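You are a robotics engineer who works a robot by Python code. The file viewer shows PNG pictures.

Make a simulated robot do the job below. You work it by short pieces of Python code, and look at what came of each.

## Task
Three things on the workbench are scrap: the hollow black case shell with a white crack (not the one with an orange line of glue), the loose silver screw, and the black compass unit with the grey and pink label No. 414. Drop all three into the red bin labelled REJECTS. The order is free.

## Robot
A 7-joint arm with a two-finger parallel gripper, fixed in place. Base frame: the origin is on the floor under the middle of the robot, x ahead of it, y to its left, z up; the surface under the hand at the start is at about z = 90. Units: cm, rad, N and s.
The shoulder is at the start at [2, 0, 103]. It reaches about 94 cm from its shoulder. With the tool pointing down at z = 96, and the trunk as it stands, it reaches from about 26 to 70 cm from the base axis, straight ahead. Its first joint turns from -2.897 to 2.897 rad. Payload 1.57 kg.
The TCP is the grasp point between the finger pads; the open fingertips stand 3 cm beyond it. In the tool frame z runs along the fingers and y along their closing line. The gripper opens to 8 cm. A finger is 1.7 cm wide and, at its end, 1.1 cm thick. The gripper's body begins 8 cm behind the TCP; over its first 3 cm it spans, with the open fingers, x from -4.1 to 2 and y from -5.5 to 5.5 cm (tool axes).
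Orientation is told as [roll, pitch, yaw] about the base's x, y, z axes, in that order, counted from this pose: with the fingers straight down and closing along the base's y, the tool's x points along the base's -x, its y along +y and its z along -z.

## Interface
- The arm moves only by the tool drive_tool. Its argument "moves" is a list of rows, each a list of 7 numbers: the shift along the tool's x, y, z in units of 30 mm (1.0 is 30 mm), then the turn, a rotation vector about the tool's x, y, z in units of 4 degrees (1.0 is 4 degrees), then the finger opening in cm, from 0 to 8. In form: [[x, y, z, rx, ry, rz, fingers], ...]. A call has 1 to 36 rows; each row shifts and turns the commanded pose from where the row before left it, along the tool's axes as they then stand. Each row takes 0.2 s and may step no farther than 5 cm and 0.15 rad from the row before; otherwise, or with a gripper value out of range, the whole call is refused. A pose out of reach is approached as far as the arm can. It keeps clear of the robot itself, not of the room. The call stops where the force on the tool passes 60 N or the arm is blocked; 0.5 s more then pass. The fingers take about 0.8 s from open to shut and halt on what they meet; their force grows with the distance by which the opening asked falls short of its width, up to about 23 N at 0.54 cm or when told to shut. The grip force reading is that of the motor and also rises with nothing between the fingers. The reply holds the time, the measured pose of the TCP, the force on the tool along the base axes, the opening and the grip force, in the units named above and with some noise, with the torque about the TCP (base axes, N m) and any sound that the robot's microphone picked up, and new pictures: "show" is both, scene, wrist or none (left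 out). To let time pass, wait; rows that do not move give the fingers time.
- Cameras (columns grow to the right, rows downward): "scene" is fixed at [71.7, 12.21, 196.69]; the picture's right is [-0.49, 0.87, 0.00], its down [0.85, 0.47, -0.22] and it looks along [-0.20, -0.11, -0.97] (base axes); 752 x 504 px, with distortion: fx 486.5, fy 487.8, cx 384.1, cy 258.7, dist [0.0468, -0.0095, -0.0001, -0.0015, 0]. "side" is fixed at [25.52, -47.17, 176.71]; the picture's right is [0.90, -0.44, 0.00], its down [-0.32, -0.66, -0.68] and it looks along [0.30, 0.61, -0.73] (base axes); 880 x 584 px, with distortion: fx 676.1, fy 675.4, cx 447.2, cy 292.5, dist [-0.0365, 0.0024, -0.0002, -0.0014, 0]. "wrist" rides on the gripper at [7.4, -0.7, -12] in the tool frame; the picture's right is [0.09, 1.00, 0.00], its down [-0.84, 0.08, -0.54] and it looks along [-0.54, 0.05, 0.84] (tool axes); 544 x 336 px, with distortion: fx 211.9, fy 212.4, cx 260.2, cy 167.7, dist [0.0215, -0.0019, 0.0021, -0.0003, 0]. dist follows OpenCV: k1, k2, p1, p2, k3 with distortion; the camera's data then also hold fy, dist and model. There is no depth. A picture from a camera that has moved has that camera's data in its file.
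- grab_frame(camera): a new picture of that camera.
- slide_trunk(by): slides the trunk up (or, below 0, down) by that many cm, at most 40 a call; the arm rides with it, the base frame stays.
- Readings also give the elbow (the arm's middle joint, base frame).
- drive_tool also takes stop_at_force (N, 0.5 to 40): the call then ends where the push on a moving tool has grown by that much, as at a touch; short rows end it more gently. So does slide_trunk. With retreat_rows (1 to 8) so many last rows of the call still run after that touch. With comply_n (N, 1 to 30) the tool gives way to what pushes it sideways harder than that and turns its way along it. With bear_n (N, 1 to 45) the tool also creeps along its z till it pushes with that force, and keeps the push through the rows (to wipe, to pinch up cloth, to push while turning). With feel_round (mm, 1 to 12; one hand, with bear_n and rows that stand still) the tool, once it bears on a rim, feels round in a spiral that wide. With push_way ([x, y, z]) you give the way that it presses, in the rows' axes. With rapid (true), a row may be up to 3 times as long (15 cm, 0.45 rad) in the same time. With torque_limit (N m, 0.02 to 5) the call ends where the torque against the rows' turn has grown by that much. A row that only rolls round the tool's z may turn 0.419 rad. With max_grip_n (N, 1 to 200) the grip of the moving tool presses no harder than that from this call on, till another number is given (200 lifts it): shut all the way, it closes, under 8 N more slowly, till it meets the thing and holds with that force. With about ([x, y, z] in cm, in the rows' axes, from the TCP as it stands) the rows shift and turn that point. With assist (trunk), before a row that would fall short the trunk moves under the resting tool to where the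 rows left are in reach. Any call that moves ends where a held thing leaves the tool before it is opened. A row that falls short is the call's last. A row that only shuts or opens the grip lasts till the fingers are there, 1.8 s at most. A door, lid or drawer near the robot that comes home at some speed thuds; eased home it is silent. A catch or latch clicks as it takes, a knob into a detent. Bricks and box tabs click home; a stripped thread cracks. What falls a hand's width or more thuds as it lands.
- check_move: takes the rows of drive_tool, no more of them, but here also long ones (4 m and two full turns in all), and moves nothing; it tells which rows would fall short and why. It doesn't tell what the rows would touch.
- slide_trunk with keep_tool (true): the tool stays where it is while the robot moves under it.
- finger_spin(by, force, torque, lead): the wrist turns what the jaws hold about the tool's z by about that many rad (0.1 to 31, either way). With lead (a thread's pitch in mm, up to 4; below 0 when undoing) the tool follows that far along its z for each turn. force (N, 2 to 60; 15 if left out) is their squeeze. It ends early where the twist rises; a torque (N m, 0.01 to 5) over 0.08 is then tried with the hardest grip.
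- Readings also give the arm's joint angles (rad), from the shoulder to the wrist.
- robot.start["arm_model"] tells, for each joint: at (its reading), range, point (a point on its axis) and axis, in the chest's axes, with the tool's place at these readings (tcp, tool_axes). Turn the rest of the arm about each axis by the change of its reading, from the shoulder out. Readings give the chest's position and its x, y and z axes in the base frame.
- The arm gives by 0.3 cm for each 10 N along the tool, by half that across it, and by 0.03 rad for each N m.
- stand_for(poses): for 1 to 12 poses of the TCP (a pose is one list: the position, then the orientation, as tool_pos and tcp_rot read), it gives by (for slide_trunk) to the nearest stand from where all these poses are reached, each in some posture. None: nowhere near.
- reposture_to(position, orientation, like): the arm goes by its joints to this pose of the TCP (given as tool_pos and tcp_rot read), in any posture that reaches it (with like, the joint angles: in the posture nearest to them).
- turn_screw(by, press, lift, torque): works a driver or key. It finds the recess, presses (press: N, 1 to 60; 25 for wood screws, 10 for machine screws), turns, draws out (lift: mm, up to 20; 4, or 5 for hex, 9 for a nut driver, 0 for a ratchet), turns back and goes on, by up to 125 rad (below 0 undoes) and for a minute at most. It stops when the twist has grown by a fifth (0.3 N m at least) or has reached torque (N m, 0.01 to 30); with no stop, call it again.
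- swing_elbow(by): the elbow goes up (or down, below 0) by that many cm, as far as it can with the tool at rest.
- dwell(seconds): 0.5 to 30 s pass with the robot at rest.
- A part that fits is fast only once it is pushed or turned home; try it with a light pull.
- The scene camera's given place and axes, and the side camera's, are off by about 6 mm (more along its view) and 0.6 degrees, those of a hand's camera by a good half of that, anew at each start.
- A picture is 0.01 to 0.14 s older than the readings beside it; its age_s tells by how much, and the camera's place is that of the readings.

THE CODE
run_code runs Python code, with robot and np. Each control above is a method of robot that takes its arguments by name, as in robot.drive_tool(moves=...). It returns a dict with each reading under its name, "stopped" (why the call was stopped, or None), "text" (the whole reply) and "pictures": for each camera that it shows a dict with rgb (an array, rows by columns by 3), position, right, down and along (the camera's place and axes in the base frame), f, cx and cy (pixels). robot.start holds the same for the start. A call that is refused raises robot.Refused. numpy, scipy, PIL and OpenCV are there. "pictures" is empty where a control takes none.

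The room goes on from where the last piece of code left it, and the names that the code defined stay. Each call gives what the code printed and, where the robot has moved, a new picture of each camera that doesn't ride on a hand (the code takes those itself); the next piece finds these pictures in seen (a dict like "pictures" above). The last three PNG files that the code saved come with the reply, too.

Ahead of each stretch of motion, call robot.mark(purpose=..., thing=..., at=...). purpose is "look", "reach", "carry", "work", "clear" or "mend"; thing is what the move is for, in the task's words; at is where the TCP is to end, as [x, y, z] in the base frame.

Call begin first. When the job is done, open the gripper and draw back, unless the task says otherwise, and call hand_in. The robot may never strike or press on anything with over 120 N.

Request:
begin()

```text
The code runs in /workdir/runs/start0.
clock: 0.0
tool_pos: [42.88, -9.55, 121.5]
tcp_rot: [0.001, 0.0, 0.001]
ft_force: [0.4, 0.3, 0.8]
ft_torque: [0.02, 0.0, 0.02]
grip_width: 8.0
finger_force: 0.1
joint angles: [0.07, 0.106, -0.178, 1.408, 0.019, 1.628, -0.246]
elbow: [9.21, -1.09, 138.45]
trunk travel left (down, up): [-4.5, 7.0]
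chest position: [0.04, -0.08, 103.0]
chest axes: [[1.0, 0.0004, 0.0], [-0.0004, 1.0, 0.0], [0.0, 0.0, 1.0]]
at 0 s; pictures: scene, side
```

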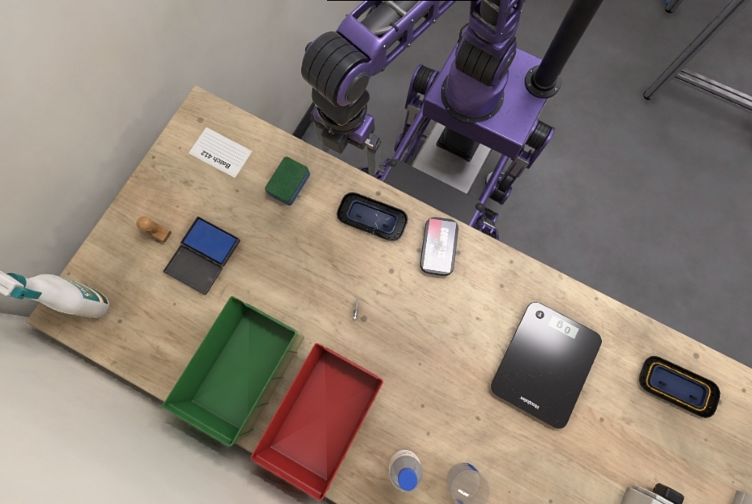

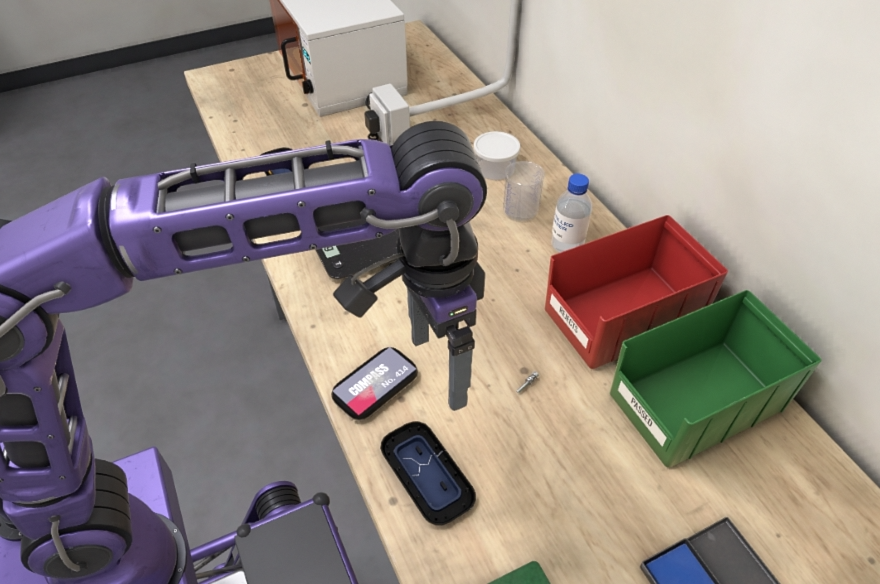

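```python
import cv2, json
from PIL import Image
print(robot.start.keys())
print(robot.start['arm_model'])
P={}
for c in ['scene','side','wrist']:
    r=robot.grab_frame(camera=c)
    P[c]=r['pictures'][c]
    print(c,{k:v for k,v in P[c].items() if k!='rgb'})
def crop(p,x0,y0,x1,y1,s,name):
    im=p['rgb'][y0:y1,x0:x1]
    im=cv2.resize(im,None,fx=s,fy=s,interpolation=cv2.INTER_CUBIC)
    Image.fromarray(im).save(name)
crop(P['scene'],320,175,480,335,6,'a.png')
crop(P['side'],320,335,560,535,5,'b.png')
crop(P['wrist'],0,0,544,336,2,'c.png')
```

```text
dict_keys(['stopped', 'text', 'clock', 'tool_pos', 'tcp_rot', 'ft_force', 'ft_torque', 'grip_width', 'finger_force', 'joint angles', 'elbow', 'trunk travel left (down, up)', 'chest position', 'chest axes', 'pictures', 'arm_model'])
{'at': [0.07016, 0.10716, -0.17733, 1.40778, 0.01902, 1.62804, -0.24557], 'range': [[-2.86234, 2.86234], [-1.46608, 2.05949], [-2.56563, 2.56563], [0.03491, 2.56563], [-2.86234, 2.86234], [-2.00713, 2.00713], [-3.00197, 3.00197]], 'point': [[2.0, 0.0, -15.0], [2.0, 0.0, 0.0], [3.15, -0.08, 10.74], [9.31, -1.15, 35.41], [19.98, -3.75, 39.65], [43.03, -9.52, 41.02], [43.03, -9.52, 34.02]], 'axis': [[0.0, 0.0, -1.0], [0.0701, 0.9975, 0.0], [0.1068, -0.0075, 0.9943], [0.244, 0.9696, -0.0189], [0.9684, -0.2425, 0.0574], [0.2429, 0.97, 0.0001], [0.0001, 0.0, -1.0]], 'slides': [False, False, False, False, False, False, False], 'tcp': [43.03, -9.52, 18.52], 'tool_axes': [[-1.0, -0.0002, -0.0001], [-0.0002, 1.0, 0.0], [0.0001, 0.0, -1.0]]}
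scene {'position': array([ 71.7 ,  12.21, 196.69]), 'right': array([-0.4863,  0.8738,  0.    ]), 'down': array([ 0.8515,  0.4739, -0.2245]), 'along': array([-0.1962, -0.1092, -0.9745]), 'f': 486.5, 'cx': 384.1, 'cy': 258.7, 'fy': 487.8, 'dist': array([ 0.0468, -0.0095, -0.0001, -0.0015,  0.    ]), 'model': 'radial', 'age_s': 0.08}
side {'position': array([ 25.52, -47.17, 176.71]), 'right': array([ 0.9002, -0.4354,  0.    ]), 'down': array([-0.3199, -0.6614, -0.6784]), 'along': array([ 0.2954,  0.6108, -0.7347]), 'f': 676.1, 'cx': 447.2, 'cy': 292.5, 'fy': 675.4, 'dist': array([-0.0365,  0.0024, -0.0002, -0.0014,  0.    ]), 'model': 'radial', 'age_s': 0.068}
wrist {'position': array([ 35.72, -10.08, 133.55]), 'right': array([-9.360e-02,  9.956e-01, -1.000e-04]), 'down': array([0.8367, 0.0787, 0.5419]), 'along': array([ 0.5395,  0.0507, -0.8404]), 'f': 211.9, 'cx': 260.2, 'cy': 167.7, 'fy': 212.4, 'dist': array([ 0.0215, -0.0019,  0.0021, -0.0003,  0.    ]), 'model': 'radial', 'age_s': 0.049}
at 0 s; pictures: a.png, b.png, c.png
```

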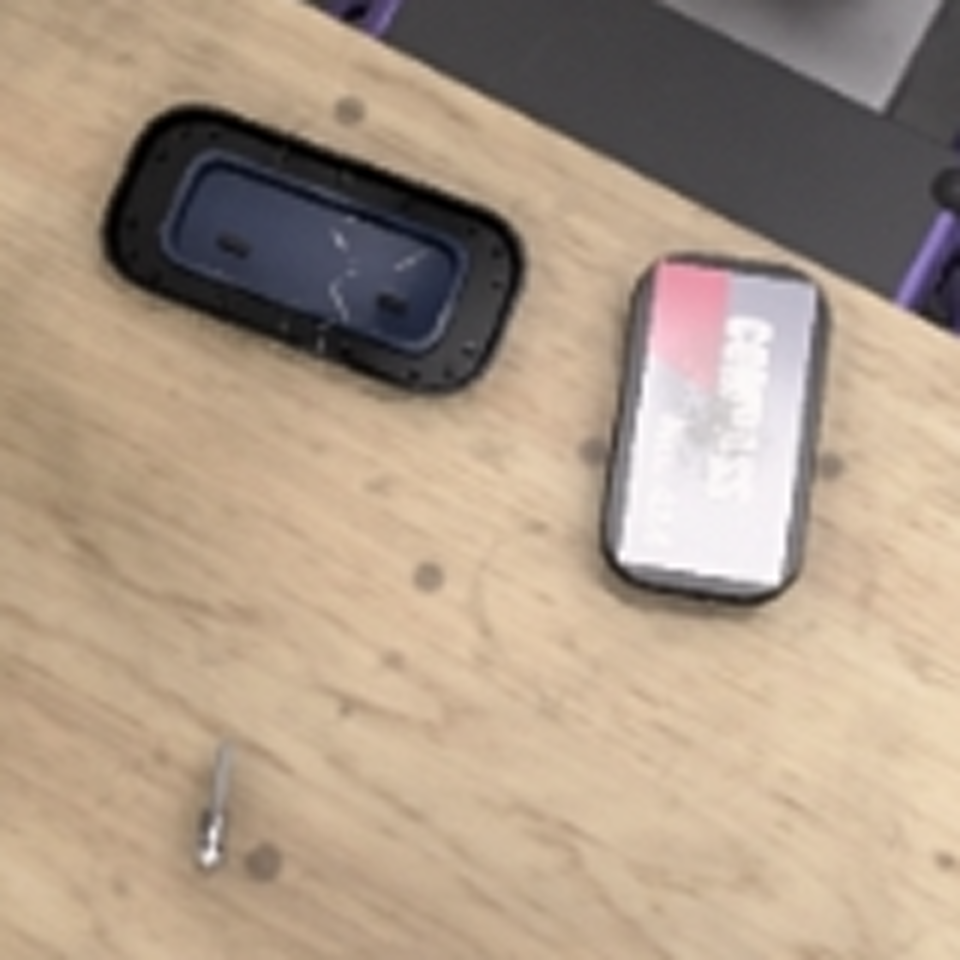

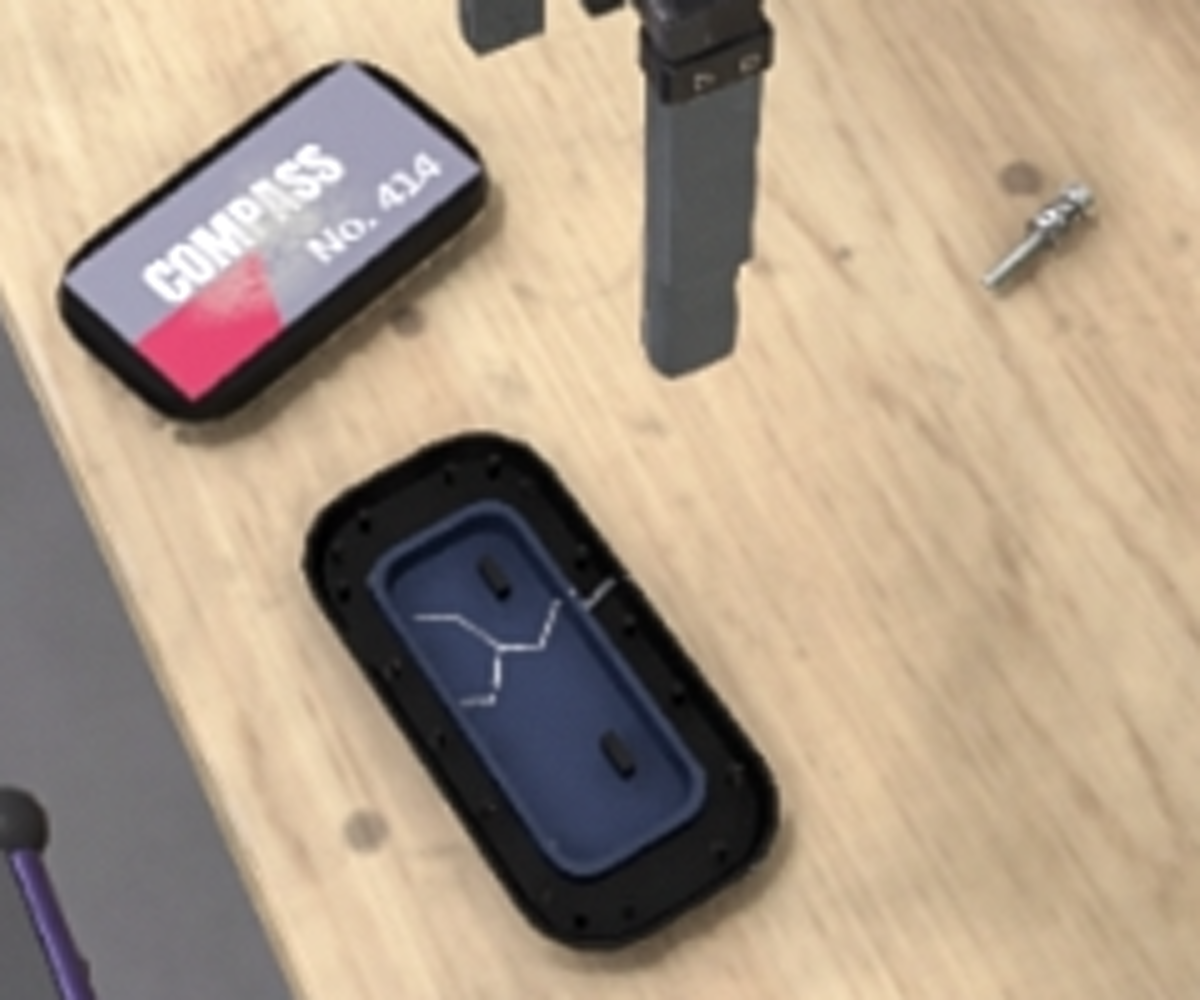

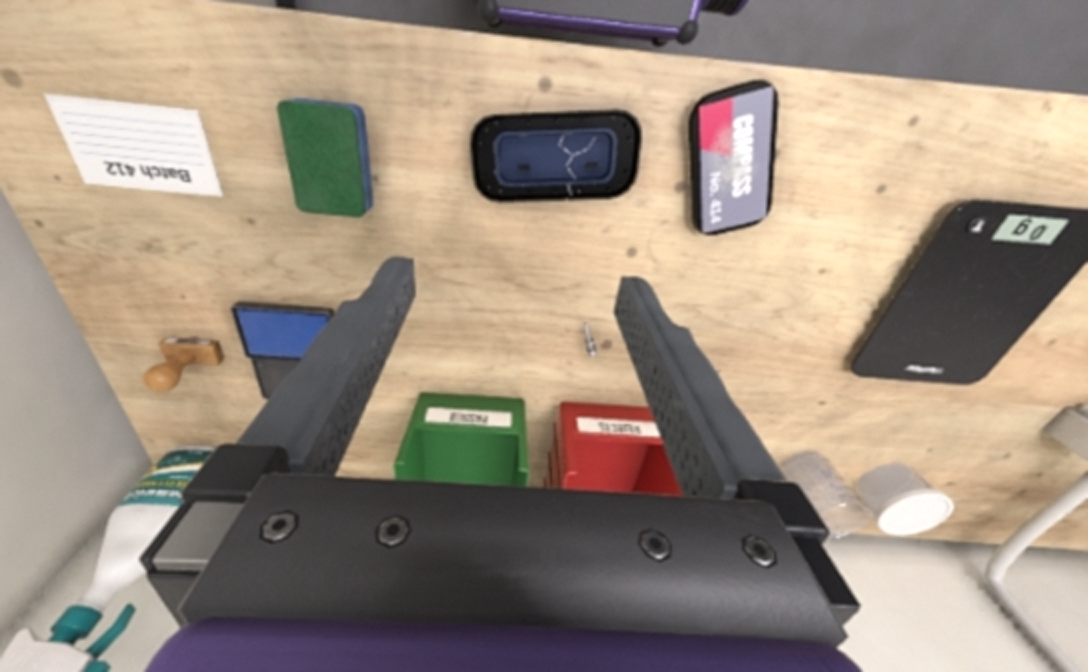

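```python
from scipy.spatial.transform import Rotation as Rot
def Kd(p): return np.array([[p['f'],0,p['cx']],[0,p['fy'],p['cy']],[0,0,1.]]),np.array(p['dist'],float)
def Rc(p): return np.array([p['right'],p['down'],p['along']],float)
def ray(p,uv):
    K,d=Kd(p); n=cv2.undistortPoints(np.array([[uv]],float),K,d)[0,0]
    v=Rc(p).T@np.array([n[0],n[1],1]); return np.array(p['position'],float),v/np.linalg.norm(v)
def onz(p,uv,z):
    o,v=ray(p,uv); return o+v*(z-o[2])/v[2]
def proj(p,X):
    K,d=Kd(p); X=np.atleast_2d(np.array(X,float)); Xc=(X-p['position'])@Rc(p).T
    return cv2.projectPoints(Xc,np.zeros(3),np.zeros(3),K,d)[0][:,0]
def tri(obs):
    A=np.zeros((3,3));b=np.zeros(3)
    for p,uv in obs:
        o,v=ray(p,uv);M=np.eye(3)-np.outer(v,v);A+=M;b+=M@o
    X=np.linalg.solve(A,b)
    return X,[np.round(proj(p,X)[0]-uv,1).tolist() for p,uv in obs]
np.set_printoptions(precision=2,suppress=True)
A=lambda x,y:(320+(x+.5)/6-.5,175+(y+.5)/6-.5)
B=lambda x,y:(320+(x+.5)/5-.5,335+(y+.5)/5-.5)
C=lambda x,y:((x+.5)/2-.5,(y+.5)/2-.5)
F={'knot_screw':(A(262,862),B(1021,178),C(606,345)),
'knot_shell':(A(349,110),B(365,831),C(545,84)),
'lab_pink':(A(658,261),B(194,401),C(698,104)),
'lab_2':(A(815,283),B(66,285),C(772,86)),
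'lab_3':(A(780,586),B(348,63),C(766,217)),
'lab_4':(A(617,563),B(479,172),C(703,232)),
'screw_tip':(A(226,742),B(987,284),C(586,323)),
'screw_head':(A(208,866),B(1085,192),C(593,356)),
'crack':(A(350,272),B(500,648),C(572,154)),
'peg1':(A(232,245),B(619,755),C(523,167)),
'peg2':(A(391,303),B(494,578),C(592,168)),
}
for k,v in F.items():
    print(k,*tri(list(zip([P['scene'],P['side'],P['wrist']],v))), '| z90:',[onz(P[c],u,90)[:2] for c,u in zip(['scene','side','wrist'],v)])
crop(P['scene'],150,280,430,504,4,'a.png')
crop(P['side'],520,160,840,480,3,'b.png')
crop(P['side'],500,360,560,405,16,'c.png')
```

```text
knot_screw [63.67  3.18 91.12] [[2.4, -1.3], [3.3, 3.1], [1.1, 1.4]] | z90: [array([64.08,  2.75]), array([64.  ,  4.59]), array([64.02,  3.17])]
knot_shell [37.19 -7.91 91.68] [[2.9, -1.5], [5.1, 1.1], [-0.1, 0.2]] | z90: [array([37.28, -8.63]), array([36.86, -6.67]), array([37.21, -7.8 ])]
lab_pink [37.45  5.13 93.68] [[2.1, -1.9], [4.6, 3.0], [2.2, 1.0]] | z90: [array([36.85,  4.67]), array([37.55,  8.24]), array([37.5 ,  6.09])]
lab_2 [35.53 10.58 93.68] [[1.8, -1.4], [4.6, 2.4], [2.5, -0.3]] | z90: [array([34.72, 10.31]), array([35.49, 13.87]), array([35.59, 12.08])]
lab_3 [46.11 14.74 93.36] [[2.1, -1.5], [3.9, 3.2], [2.1, 1.0]] | z90: [array([45.81, 14.55]), array([46.63, 18.12]), array([46.81, 16.3 ])]
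lab_4 [48.14  9.24 93.27] [[2.5, -1.7], [4.1, 3.0], [1.5, 1.2]] | z90: [array([47.99,  8.84]), array([48.68, 12.27]), array([48.93, 10.41])]
screw_tip [60.55 -0.01 91.61] [[2.7, -1.3], [3.2, 2.8], [0.7, 1.4]] | z90: [array([60.91, -0.58]), array([61.03,  1.56]), array([61.12,  0.15])]
screw_head [64.86  1.6  91.82] [[2.2, -1.0], [2.8, 2.3], [0.7, 1.1]] | z90: [array([65.16,  1.11]), array([65.54,  3.23]), array([65.82,  1.87])]
crack [42.62 -4.67 91.65] [[3.5, -2.0], [5.1, 2.2], [0.1, 1.4]] | z90: [array([42.96, -5.41]), array([42.44, -3.22]), array([42.64, -4.52])]
peg1 [44.06 -9.07 91.96] [[3.0, -1.6], [4.5, 1.9], [0.2, 1.2]] | z90: [array([44.22, -9.88]), array([44.06, -7.65]), array([44.24, -9.07])]
peg2 [43.29 -2.75 92.25] [[2.7, -1.4], [4.9, 1.0], [0.2, -0.0]] | z90: [array([43.27, -3.44]), array([43.2 , -1.11]), array([43.71, -2.38])]
at 0 s; pictures: a.png, b.png, c.png
```

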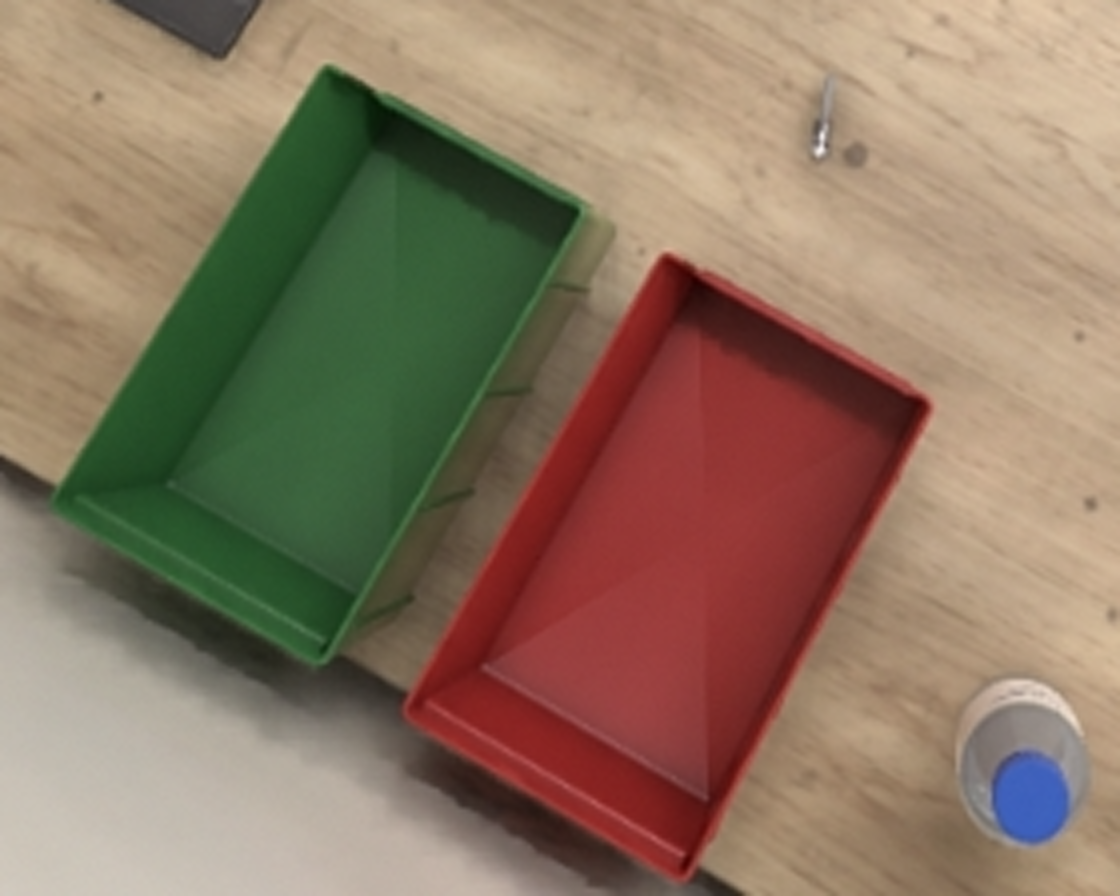

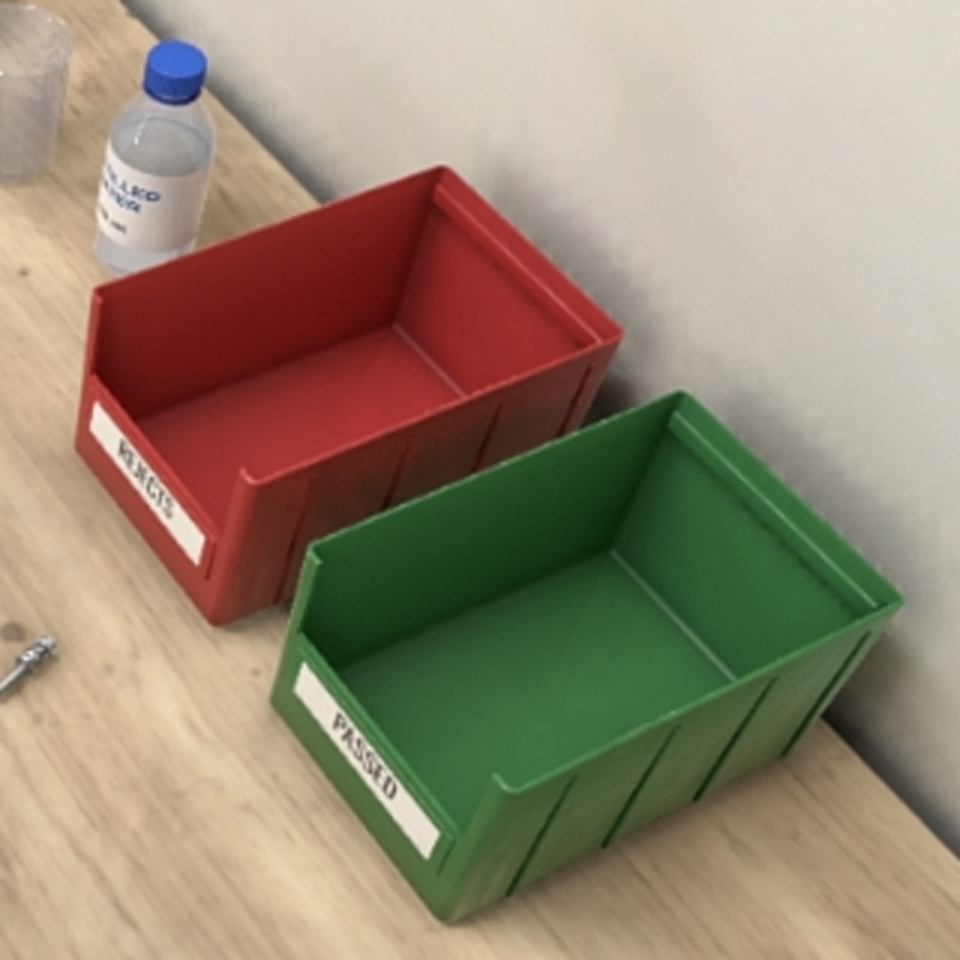

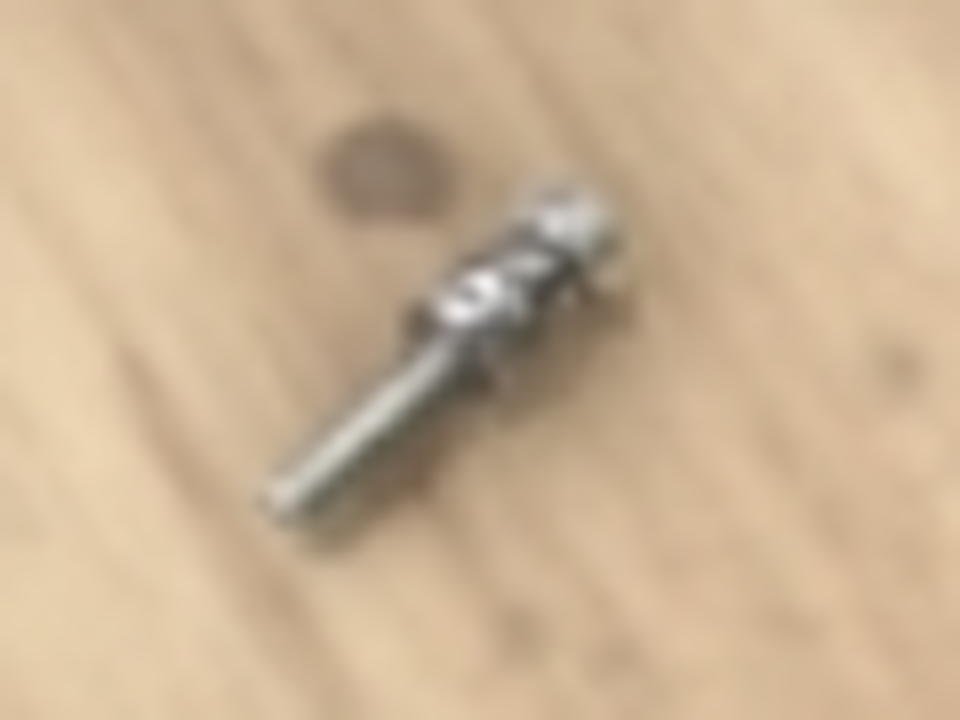

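```python
def avg(c,n=8):
    ps=[robot.grab_frame(camera=c)['pictures'][c] for _ in range(n)]
    p=dict(ps[0]); p['rgb']=np.mean([q['rgb'].astype(float) for q in ps],0).round().astype(np.uint8)
    for k in ['position','right','down','along']: p[k]=np.mean([q[k] for q in ps],0)
    return p
P={c:avg(c) for c in ['scene','side','wrist']}
def ortho(p,x0,x1,y0,y1,z,s):
    # rows: x growing downward, cols: y growing right
    xs=x0+(np.arange(int((x1-x0)*s))+.5)/s; ys=y0+(np.arange(int((y1-y0)*s))+.5)/s
    X,Y=np.meshgrid(xs,ys,indexing='ij')
    Xc=(np.stack([X,Y,np.full_like(X,z)],-1)-p['position'])@Rc(p).T
    x=Xc[...,0]/Xc[...,2];y=Xc[...,1]/Xc[...,2];r2=x*x+y*y;k1,k2,p1,p2,k3=p['dist']
    f=1+k1*r2+k2*r2*r2
    u=p['f']*(x*f+2*p1*x*y+p2*(r2+2*x*x))+p['cx'];v=p['fy']*(y*f+p1*(r2+2*y*y)+2*p2*x*y)+p['cy']
    return cv2.remap(p['rgb'],u.astype(np.float32),v.astype(np.float32),cv2.INTER_CUBIC)
for c,n in zip(['scene','side','wrist'],'abc'):
    Image.fromarray(ortho(P[c],28,80,-45,45,90,14)).save(n+'.png')
```

```text
at 0 s; pictures: a.png, b.png, c.png
```

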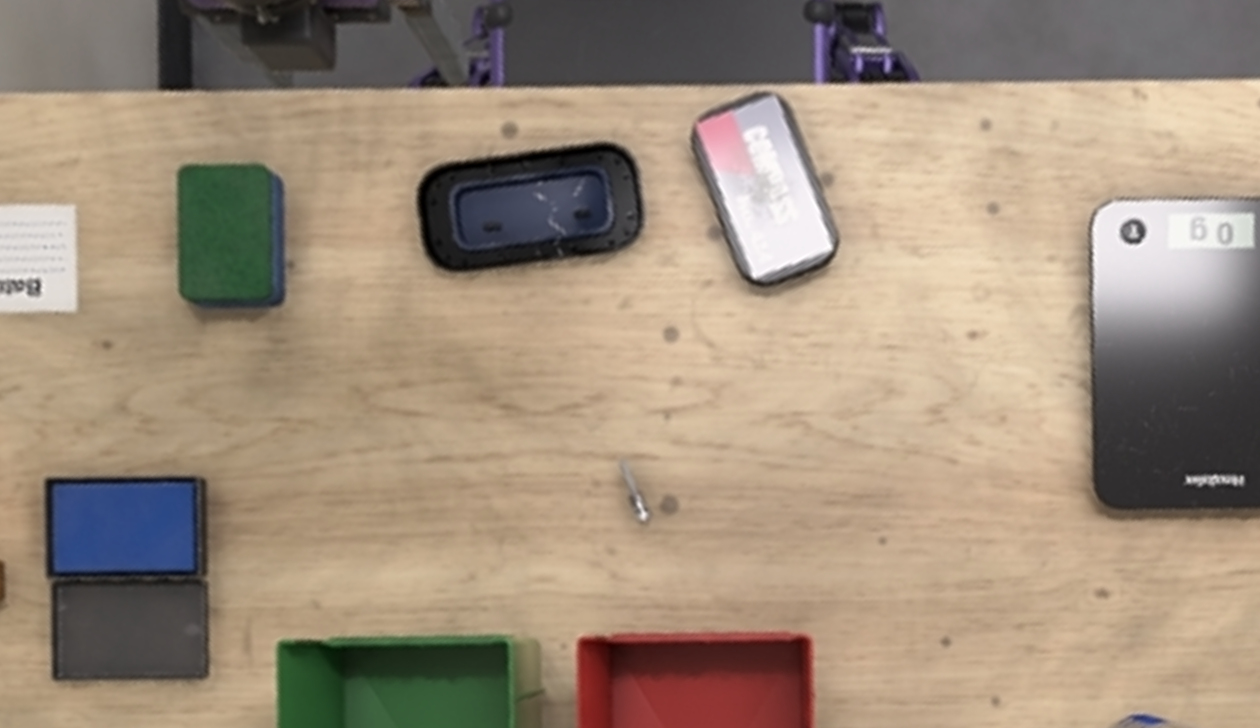

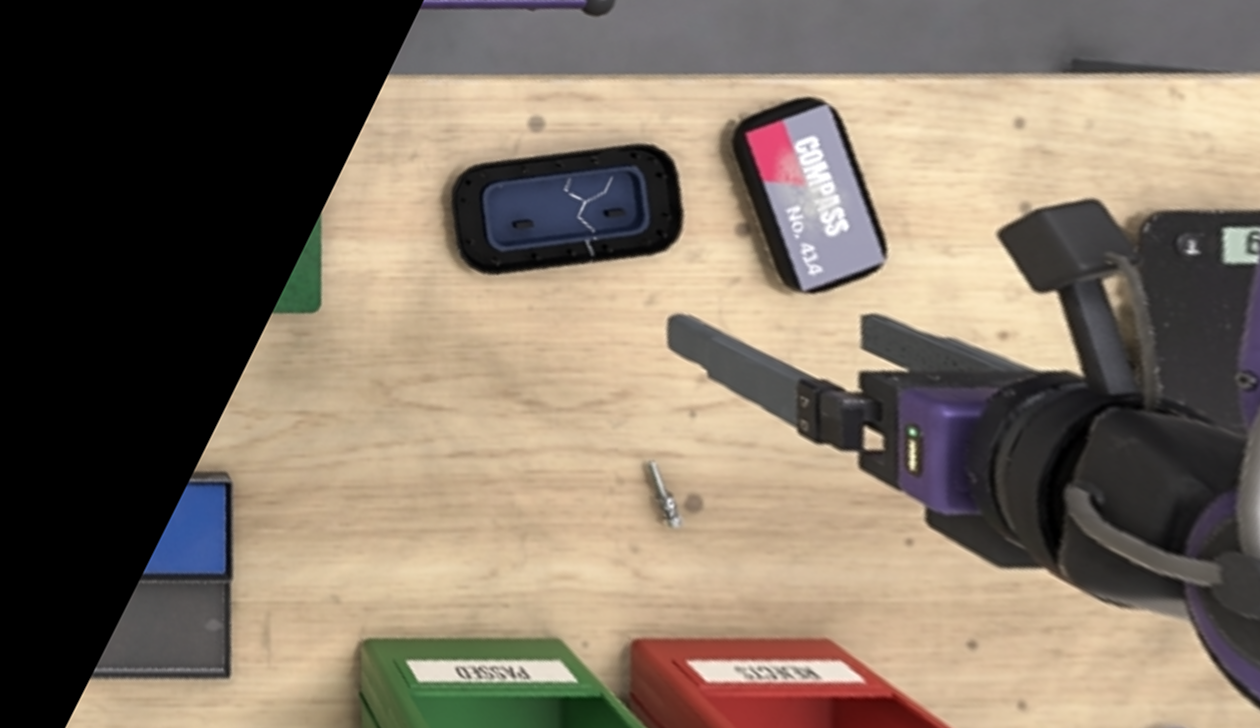

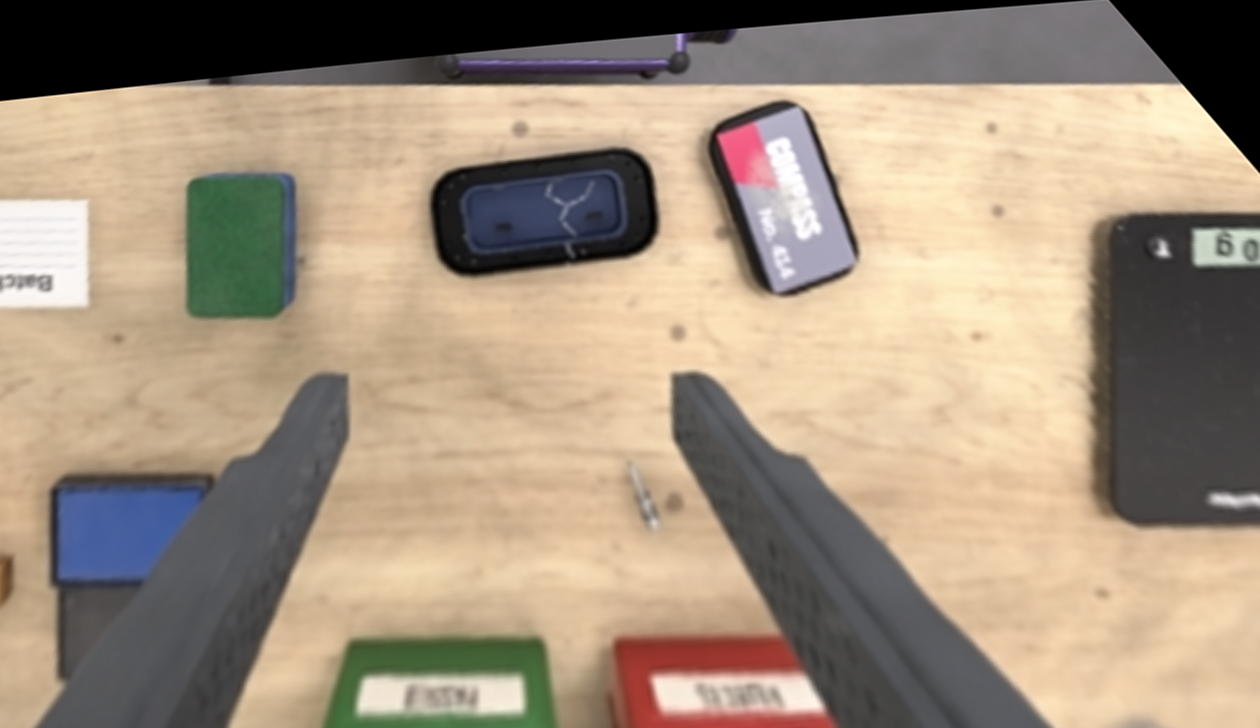

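```python
from scipy.optimize import least_squares
def O(c,u,v): return proj(P[c],[28+(v+.5)/14,-45+(u+.5)/14,90])[0]
def knot(c,u,v,r=12):
    im=ortho(P[c],28,80,-45,45,90,14).astype(float).sum(2)
    for _ in range(3):
        u0,v0=int(round(u)),int(round(v))
        w=im[v0-r:v0+r+1,u0-r:u0+r+1]; d=np.percentile(w,75)-w; d=np.clip(d-0.45*d.max(),0,None)
        yy,xx=np.mgrid[-r:r+1,-r:r+1]; u=u0+(d*xx).sum()/d.sum(); v=v0+(d*yy).sum()/d.sum()
    return O(c,u,v)
T=[{'scene':(510,130),'side':(536,124),'wrist':(520,129)},
{'scene':(669,505),'side':(694,504),'wrist':(674,502)},
{'scene':(985,124),'side':(1019,123),'wrist':(992,128)},
{'scene':(993,208),'wrist':(998,211)},
{'scene':(671,334),'wrist':(678,332)},
{'scene':(107,345),'wrist':(118,338)},
{'scene':(882,540),'side':(909,542)},
{'scene':(946,641),'side':(972,645)},
{'scene':(1102,594),'wrist':(1103,594)},
{'scene':(996,701),'side':(1022,706)},
{'scene':(973,334),'wrist':(977,336)},
]
TO=[{c:knot(c,*uv) for c,uv in t.items()} for t in T]
TO+=[{'scene':O('scene',76,205),'wrist':O('wrist',88,200)},{'scene':O('scene',77,311),'wrist':O('wrist',89,305)}]
A2=lambda x,y:(150+(x+.5)/4-.5,280+(y+.5)/4-.5)
B2=lambda x,y:(520+(x+.5)/3-.5,160+(y+.5)/3-.5)
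FO={k:dict(zip(['scene','side','wrist'],v)) for k,v in F.items() if not k.startswith('knot')}
FO.update({'red_fr':{'scene':A2(665,255),'side':B2(244,476)},'red_fl':{'scene':A2(931,404),'side':B2(95,290)},
'red_br':{'scene':A2(405,712),'side':B2(623,335)},'red_bl':{'scene':A2(686,882),'side':B2(443,166)},
'gr_br':{'scene':A2(52,503),'side':B2(904,601)},'gr_bl':{'scene':A2(323,664),'side':B2(684,391)}})
def adj(p,q):
    r=dict(p); R=Rot.from_rotvec(q[3:]).as_matrix()@Rc(p)
    r['position']=np.array(p['position'])+Rc(p).T@q[:3]; r['right'],r['down'],r['along']=R; return r
cs=['scene','side','wrist']
sig={'scene':[.35,.35,.6]+[.006]*3,'side':[.35,.35,.6]+[.006]*3,'wrist':[.2,.2,.3]+[.0035]*3}
def res(x):
    Q={c:adj(P[c],x[6*i:6*i+6]) for i,c in enumerate(cs)}; z=x[18]; r=[x[6*i:6*i+6]/sig[c] for i,c in enumerate(cs)]+[[(z-90)/.6]]
    k=19
    for t in TO:
        for c,uv in t.items(): r.append((proj(Q[c],[x[k],x[k+1],z])[0]-uv)/.3)
        k+=2
    for n,t in FO.items():
        for c,uv in t.items(): r.append((proj(Q[c],x[k:k+3])[0]-uv)/.8)
        k+=3
    return np.concatenate(r)
x0=np.concatenate([np.zeros(18),[90]]+[onz(P['scene'],t['scene'],90)[:2] for t in TO]+[tri([(P[c],uv) for c,uv in t.items()])[0] for t in FO.values()])
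s=least_squares(res,x0);x=s.x
print(s.cost,len(s.fun)-len(x),x[18],np.sqrt(np.linalg.inv(s.jac.T@s.jac)[18,18]))
for i,c in enumerate(cs): print(c,x[6*i:6*i+3],np.degrees(x[6*i+3:6*i+6]))
CAL={c:x[6*i:6*i+6] for i,c in enumerate(cs)}
Q={c:adj(P[c],CAL[c]) for c in cs}
k=19+2*len(TO)
for n in FO: print(n,x[k:k+3]);k+=3
print(x[19:19+2*len(TO)].reshape(-1,2))
crop(P['scene'],330,185,415,247,14,'a.png')
crop(P['side'],370,412,490,535,9,'b.png')
crop(P['wrist'],228,45,330,110,12,'c.png')
```

```text
14.759324926011695 65 89.88750766278743 0.3641713768874694
scene [ 0.26  0.03 -0.08] [ 0.16 -0.25 -0.49]
side [0.27 0.34 0.35] [ 0.3  -0.16  0.22]
wrist [ 0.01  0.04 -0.24] [ 0.03 -0.19 -0.07]
lab_pink [37.44  5.7  92.  ]
lab_2 [35.48 11.3  91.94]
lab_3 [46.3  15.41 91.89]
lab_4 [48.36  9.79 91.82]
screw_tip [60.9   0.22 90.46]
screw_head [65.25  1.8  90.72]
crack [42.67 -4.36 90.03]
peg1 [44.16 -8.9  90.46]
peg2 [43.4  -2.42 90.52]
red_fr [ 73.18  -0.91 102.54]
red_fl [ 73.41  13.29 102.32]
red_br [ 96.38  -1.17 102.23]
red_bl [ 96.43  13.54 102.08]
gr_br [ 96.37 -20.19 102.36]
gr_bl [ 96.44  -5.55 102.24]
[[ 37.21  -7.66]
 [ 64.12   3.42]
 [ 37.07  26.38]
 [ 43.05  26.85]
 [ 51.81   3.7 ]
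 [ 52.24 -36.56]
 [ 66.7   18.7 ]
 [ 74.    23.17]
 [ 70.66  34.43]
 [ 78.28  26.69]
 [ 52.08  25.33]
 [ 42.28 -38.65]
 [ 49.84 -38.61]]
at 0 s; pictures: a.png, b.png, c.png
```

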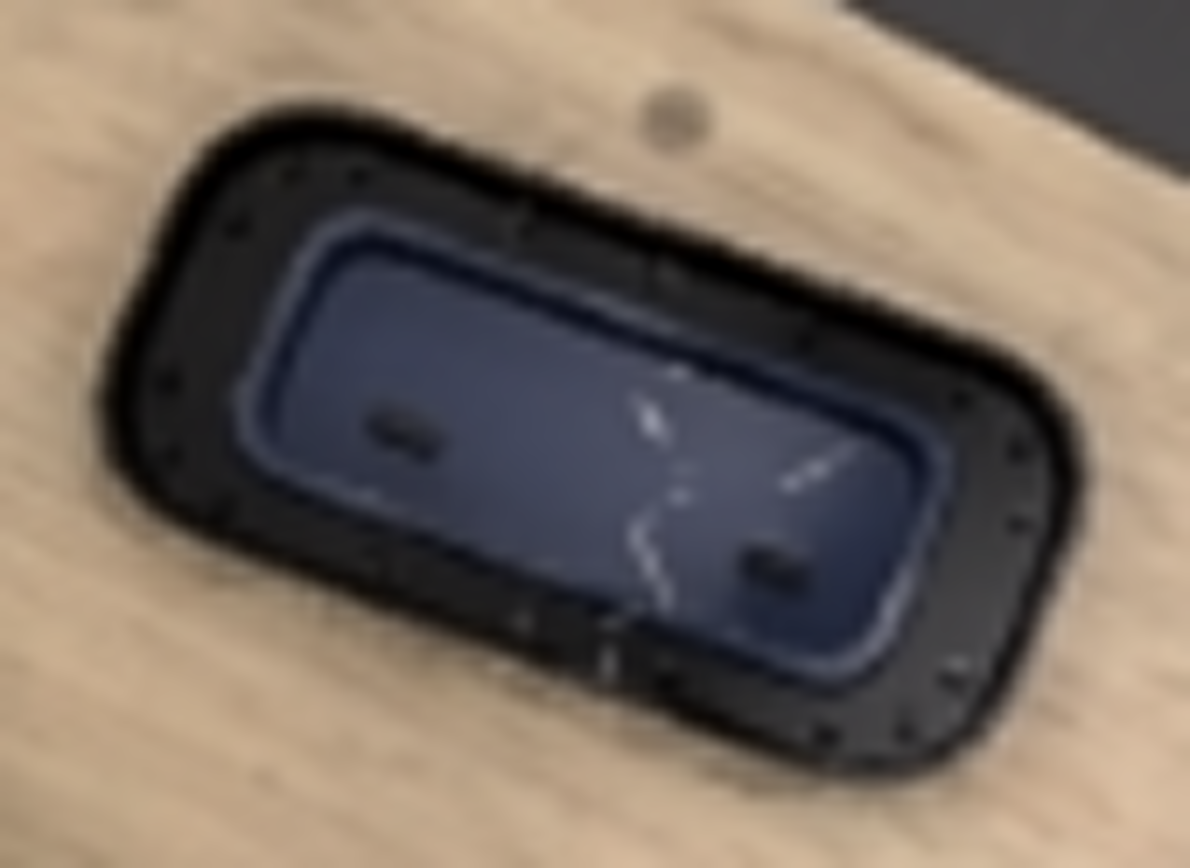

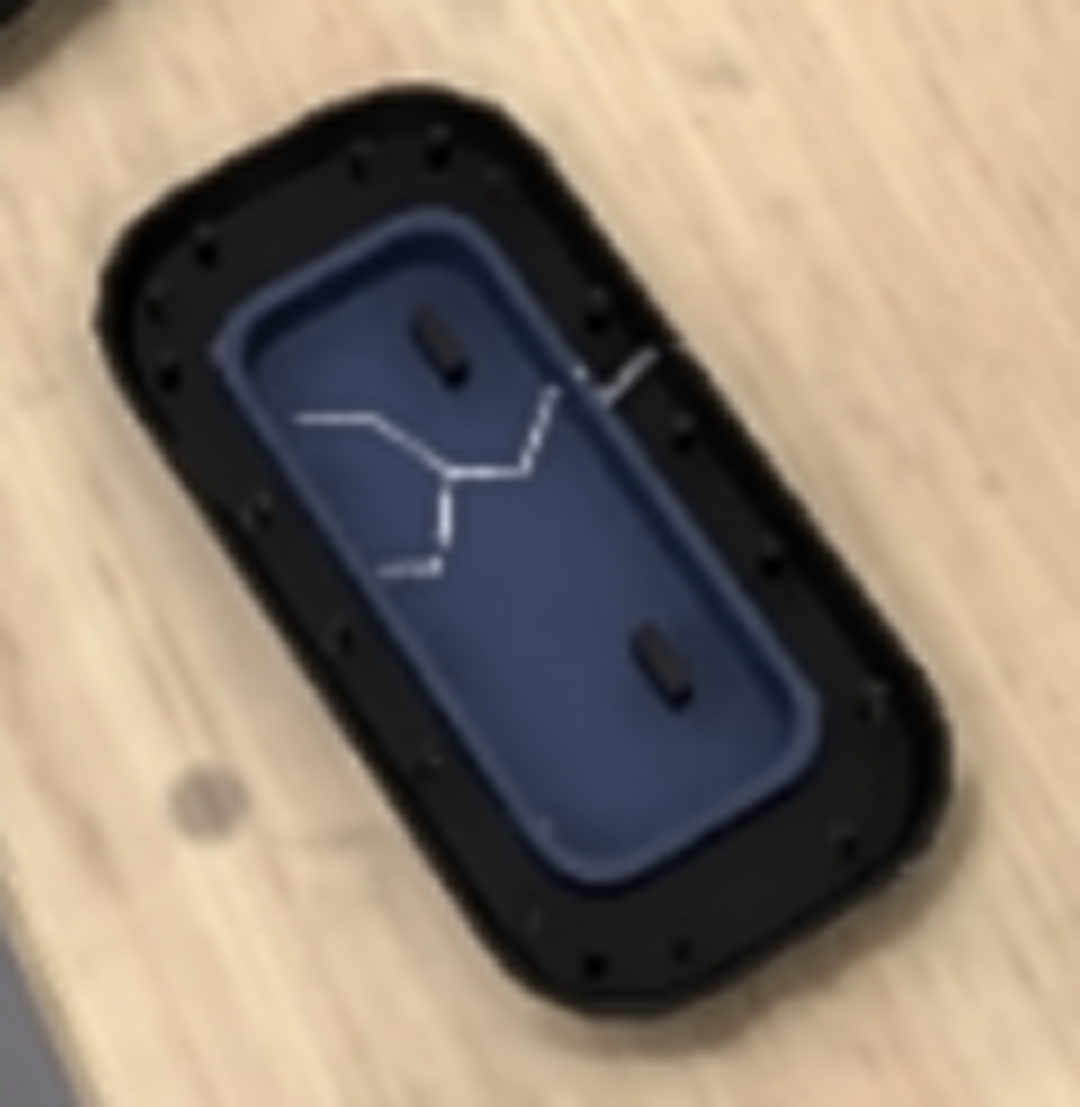

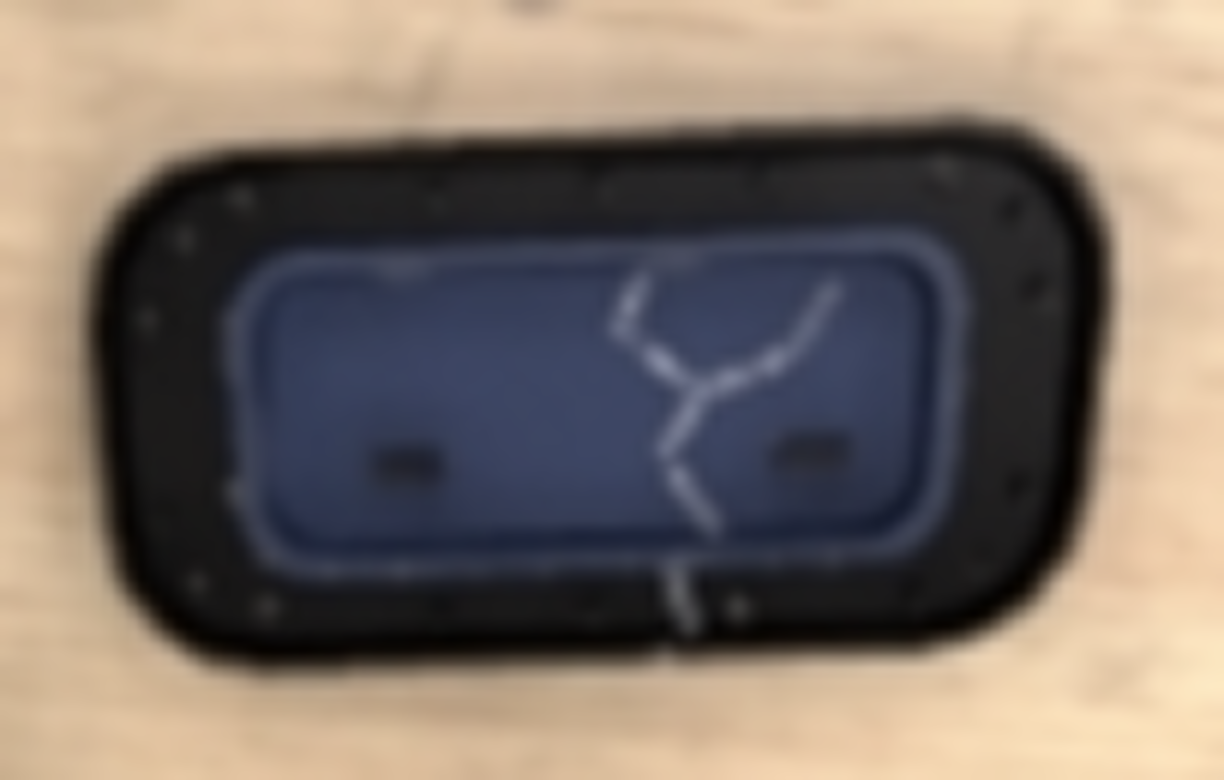

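```python
from scipy.ndimage import map_coordinates
def edgepts(p,c3,n=120,rmax=10):
    g=p['rgb'][...,0].astype(float); out=[]
    for a in np.linspace(0,2*np.pi,n,endpoint=False):
        rr=np.arange(2.5,rmax,.02); X=np.array(c3)+np.outer(rr,[np.cos(a),np.sin(a),0]); uv=proj(p,X)
        v=map_coordinates(g,[uv[:,1],uv[:,0]],order=1)
        dark=np.where(v<60)[0]
        if len(dark)==0: continue
        j=np.where(v[dark[0]:]>115)[0]
        if len(j)==0: continue
        out.append(uv[dark[0]+j[0]])
    return np.array(out)
def rrect(cx,cy,th,L,W,r,z):
    pts=[]
    for i,(sx,sy) in enumerate([(1,1),(-1,1),(-1,-1),(1,-1)]):
        for a in np.linspace(0,np.pi/2,10)+i*np.pi/2: pts.append([sx*(L/2-r)+r*np.cos(a),sy*(W/2-r)+r*np.sin(a)])
    pts=np.array(pts)@np.array([[np.cos(th),np.sin(th)],[-np.sin(th),np.cos(th)]])+[cx,cy]
    return np.c_[pts,np.full(len(pts),z)]
E={c:edgepts(Q[c],[43,-6,90.7]) for c in cs}
def r2(q,cams):
    r=[]
    for c in cams:
        h=cv2.convexHull(proj(Q[c],np.r_[rrect(*q[:6],89.9),rrect(*q[:6],89.9+q[6])]).astype(np.float32))
        r+=[cv2.pointPolygonTest(h,(float(u),float(v)),True) for u,v in E[c]]
    return np.array(r)
s=least_squares(r2,[43,-6,1.7,15.5,7.6,2.3,1.2],args=(cs,),diff_step=1e-3,loss='soft_l1',f_scale=.3);print(s.x,np.degrees(s.x[2]),np.std(s.fun));SH=s.x
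ims=[ortho(Q[c],33,52,-16,19,z,30) for c in cs for z in [91.2]]
Image.fromarray(np.vstack(ims)).save('a.png')
ims=[ortho(Q[c],33,52,2,19,91.9,30) for c in cs ]
Image.fromarray(np.hstack(ims)).save('b.png')
im=(255*(P['side']['rgb']/255.)**.45).astype(np.uint8);crop({'rgb':im},370,412,490,535,9,'c.png')
```

```text
[43.   -6.09  1.7  15.79  7.58  2.45  1.43] 97.61070716420684 1.0642915258931487
at 0 s; pictures: a.png, b.png, c.png
```

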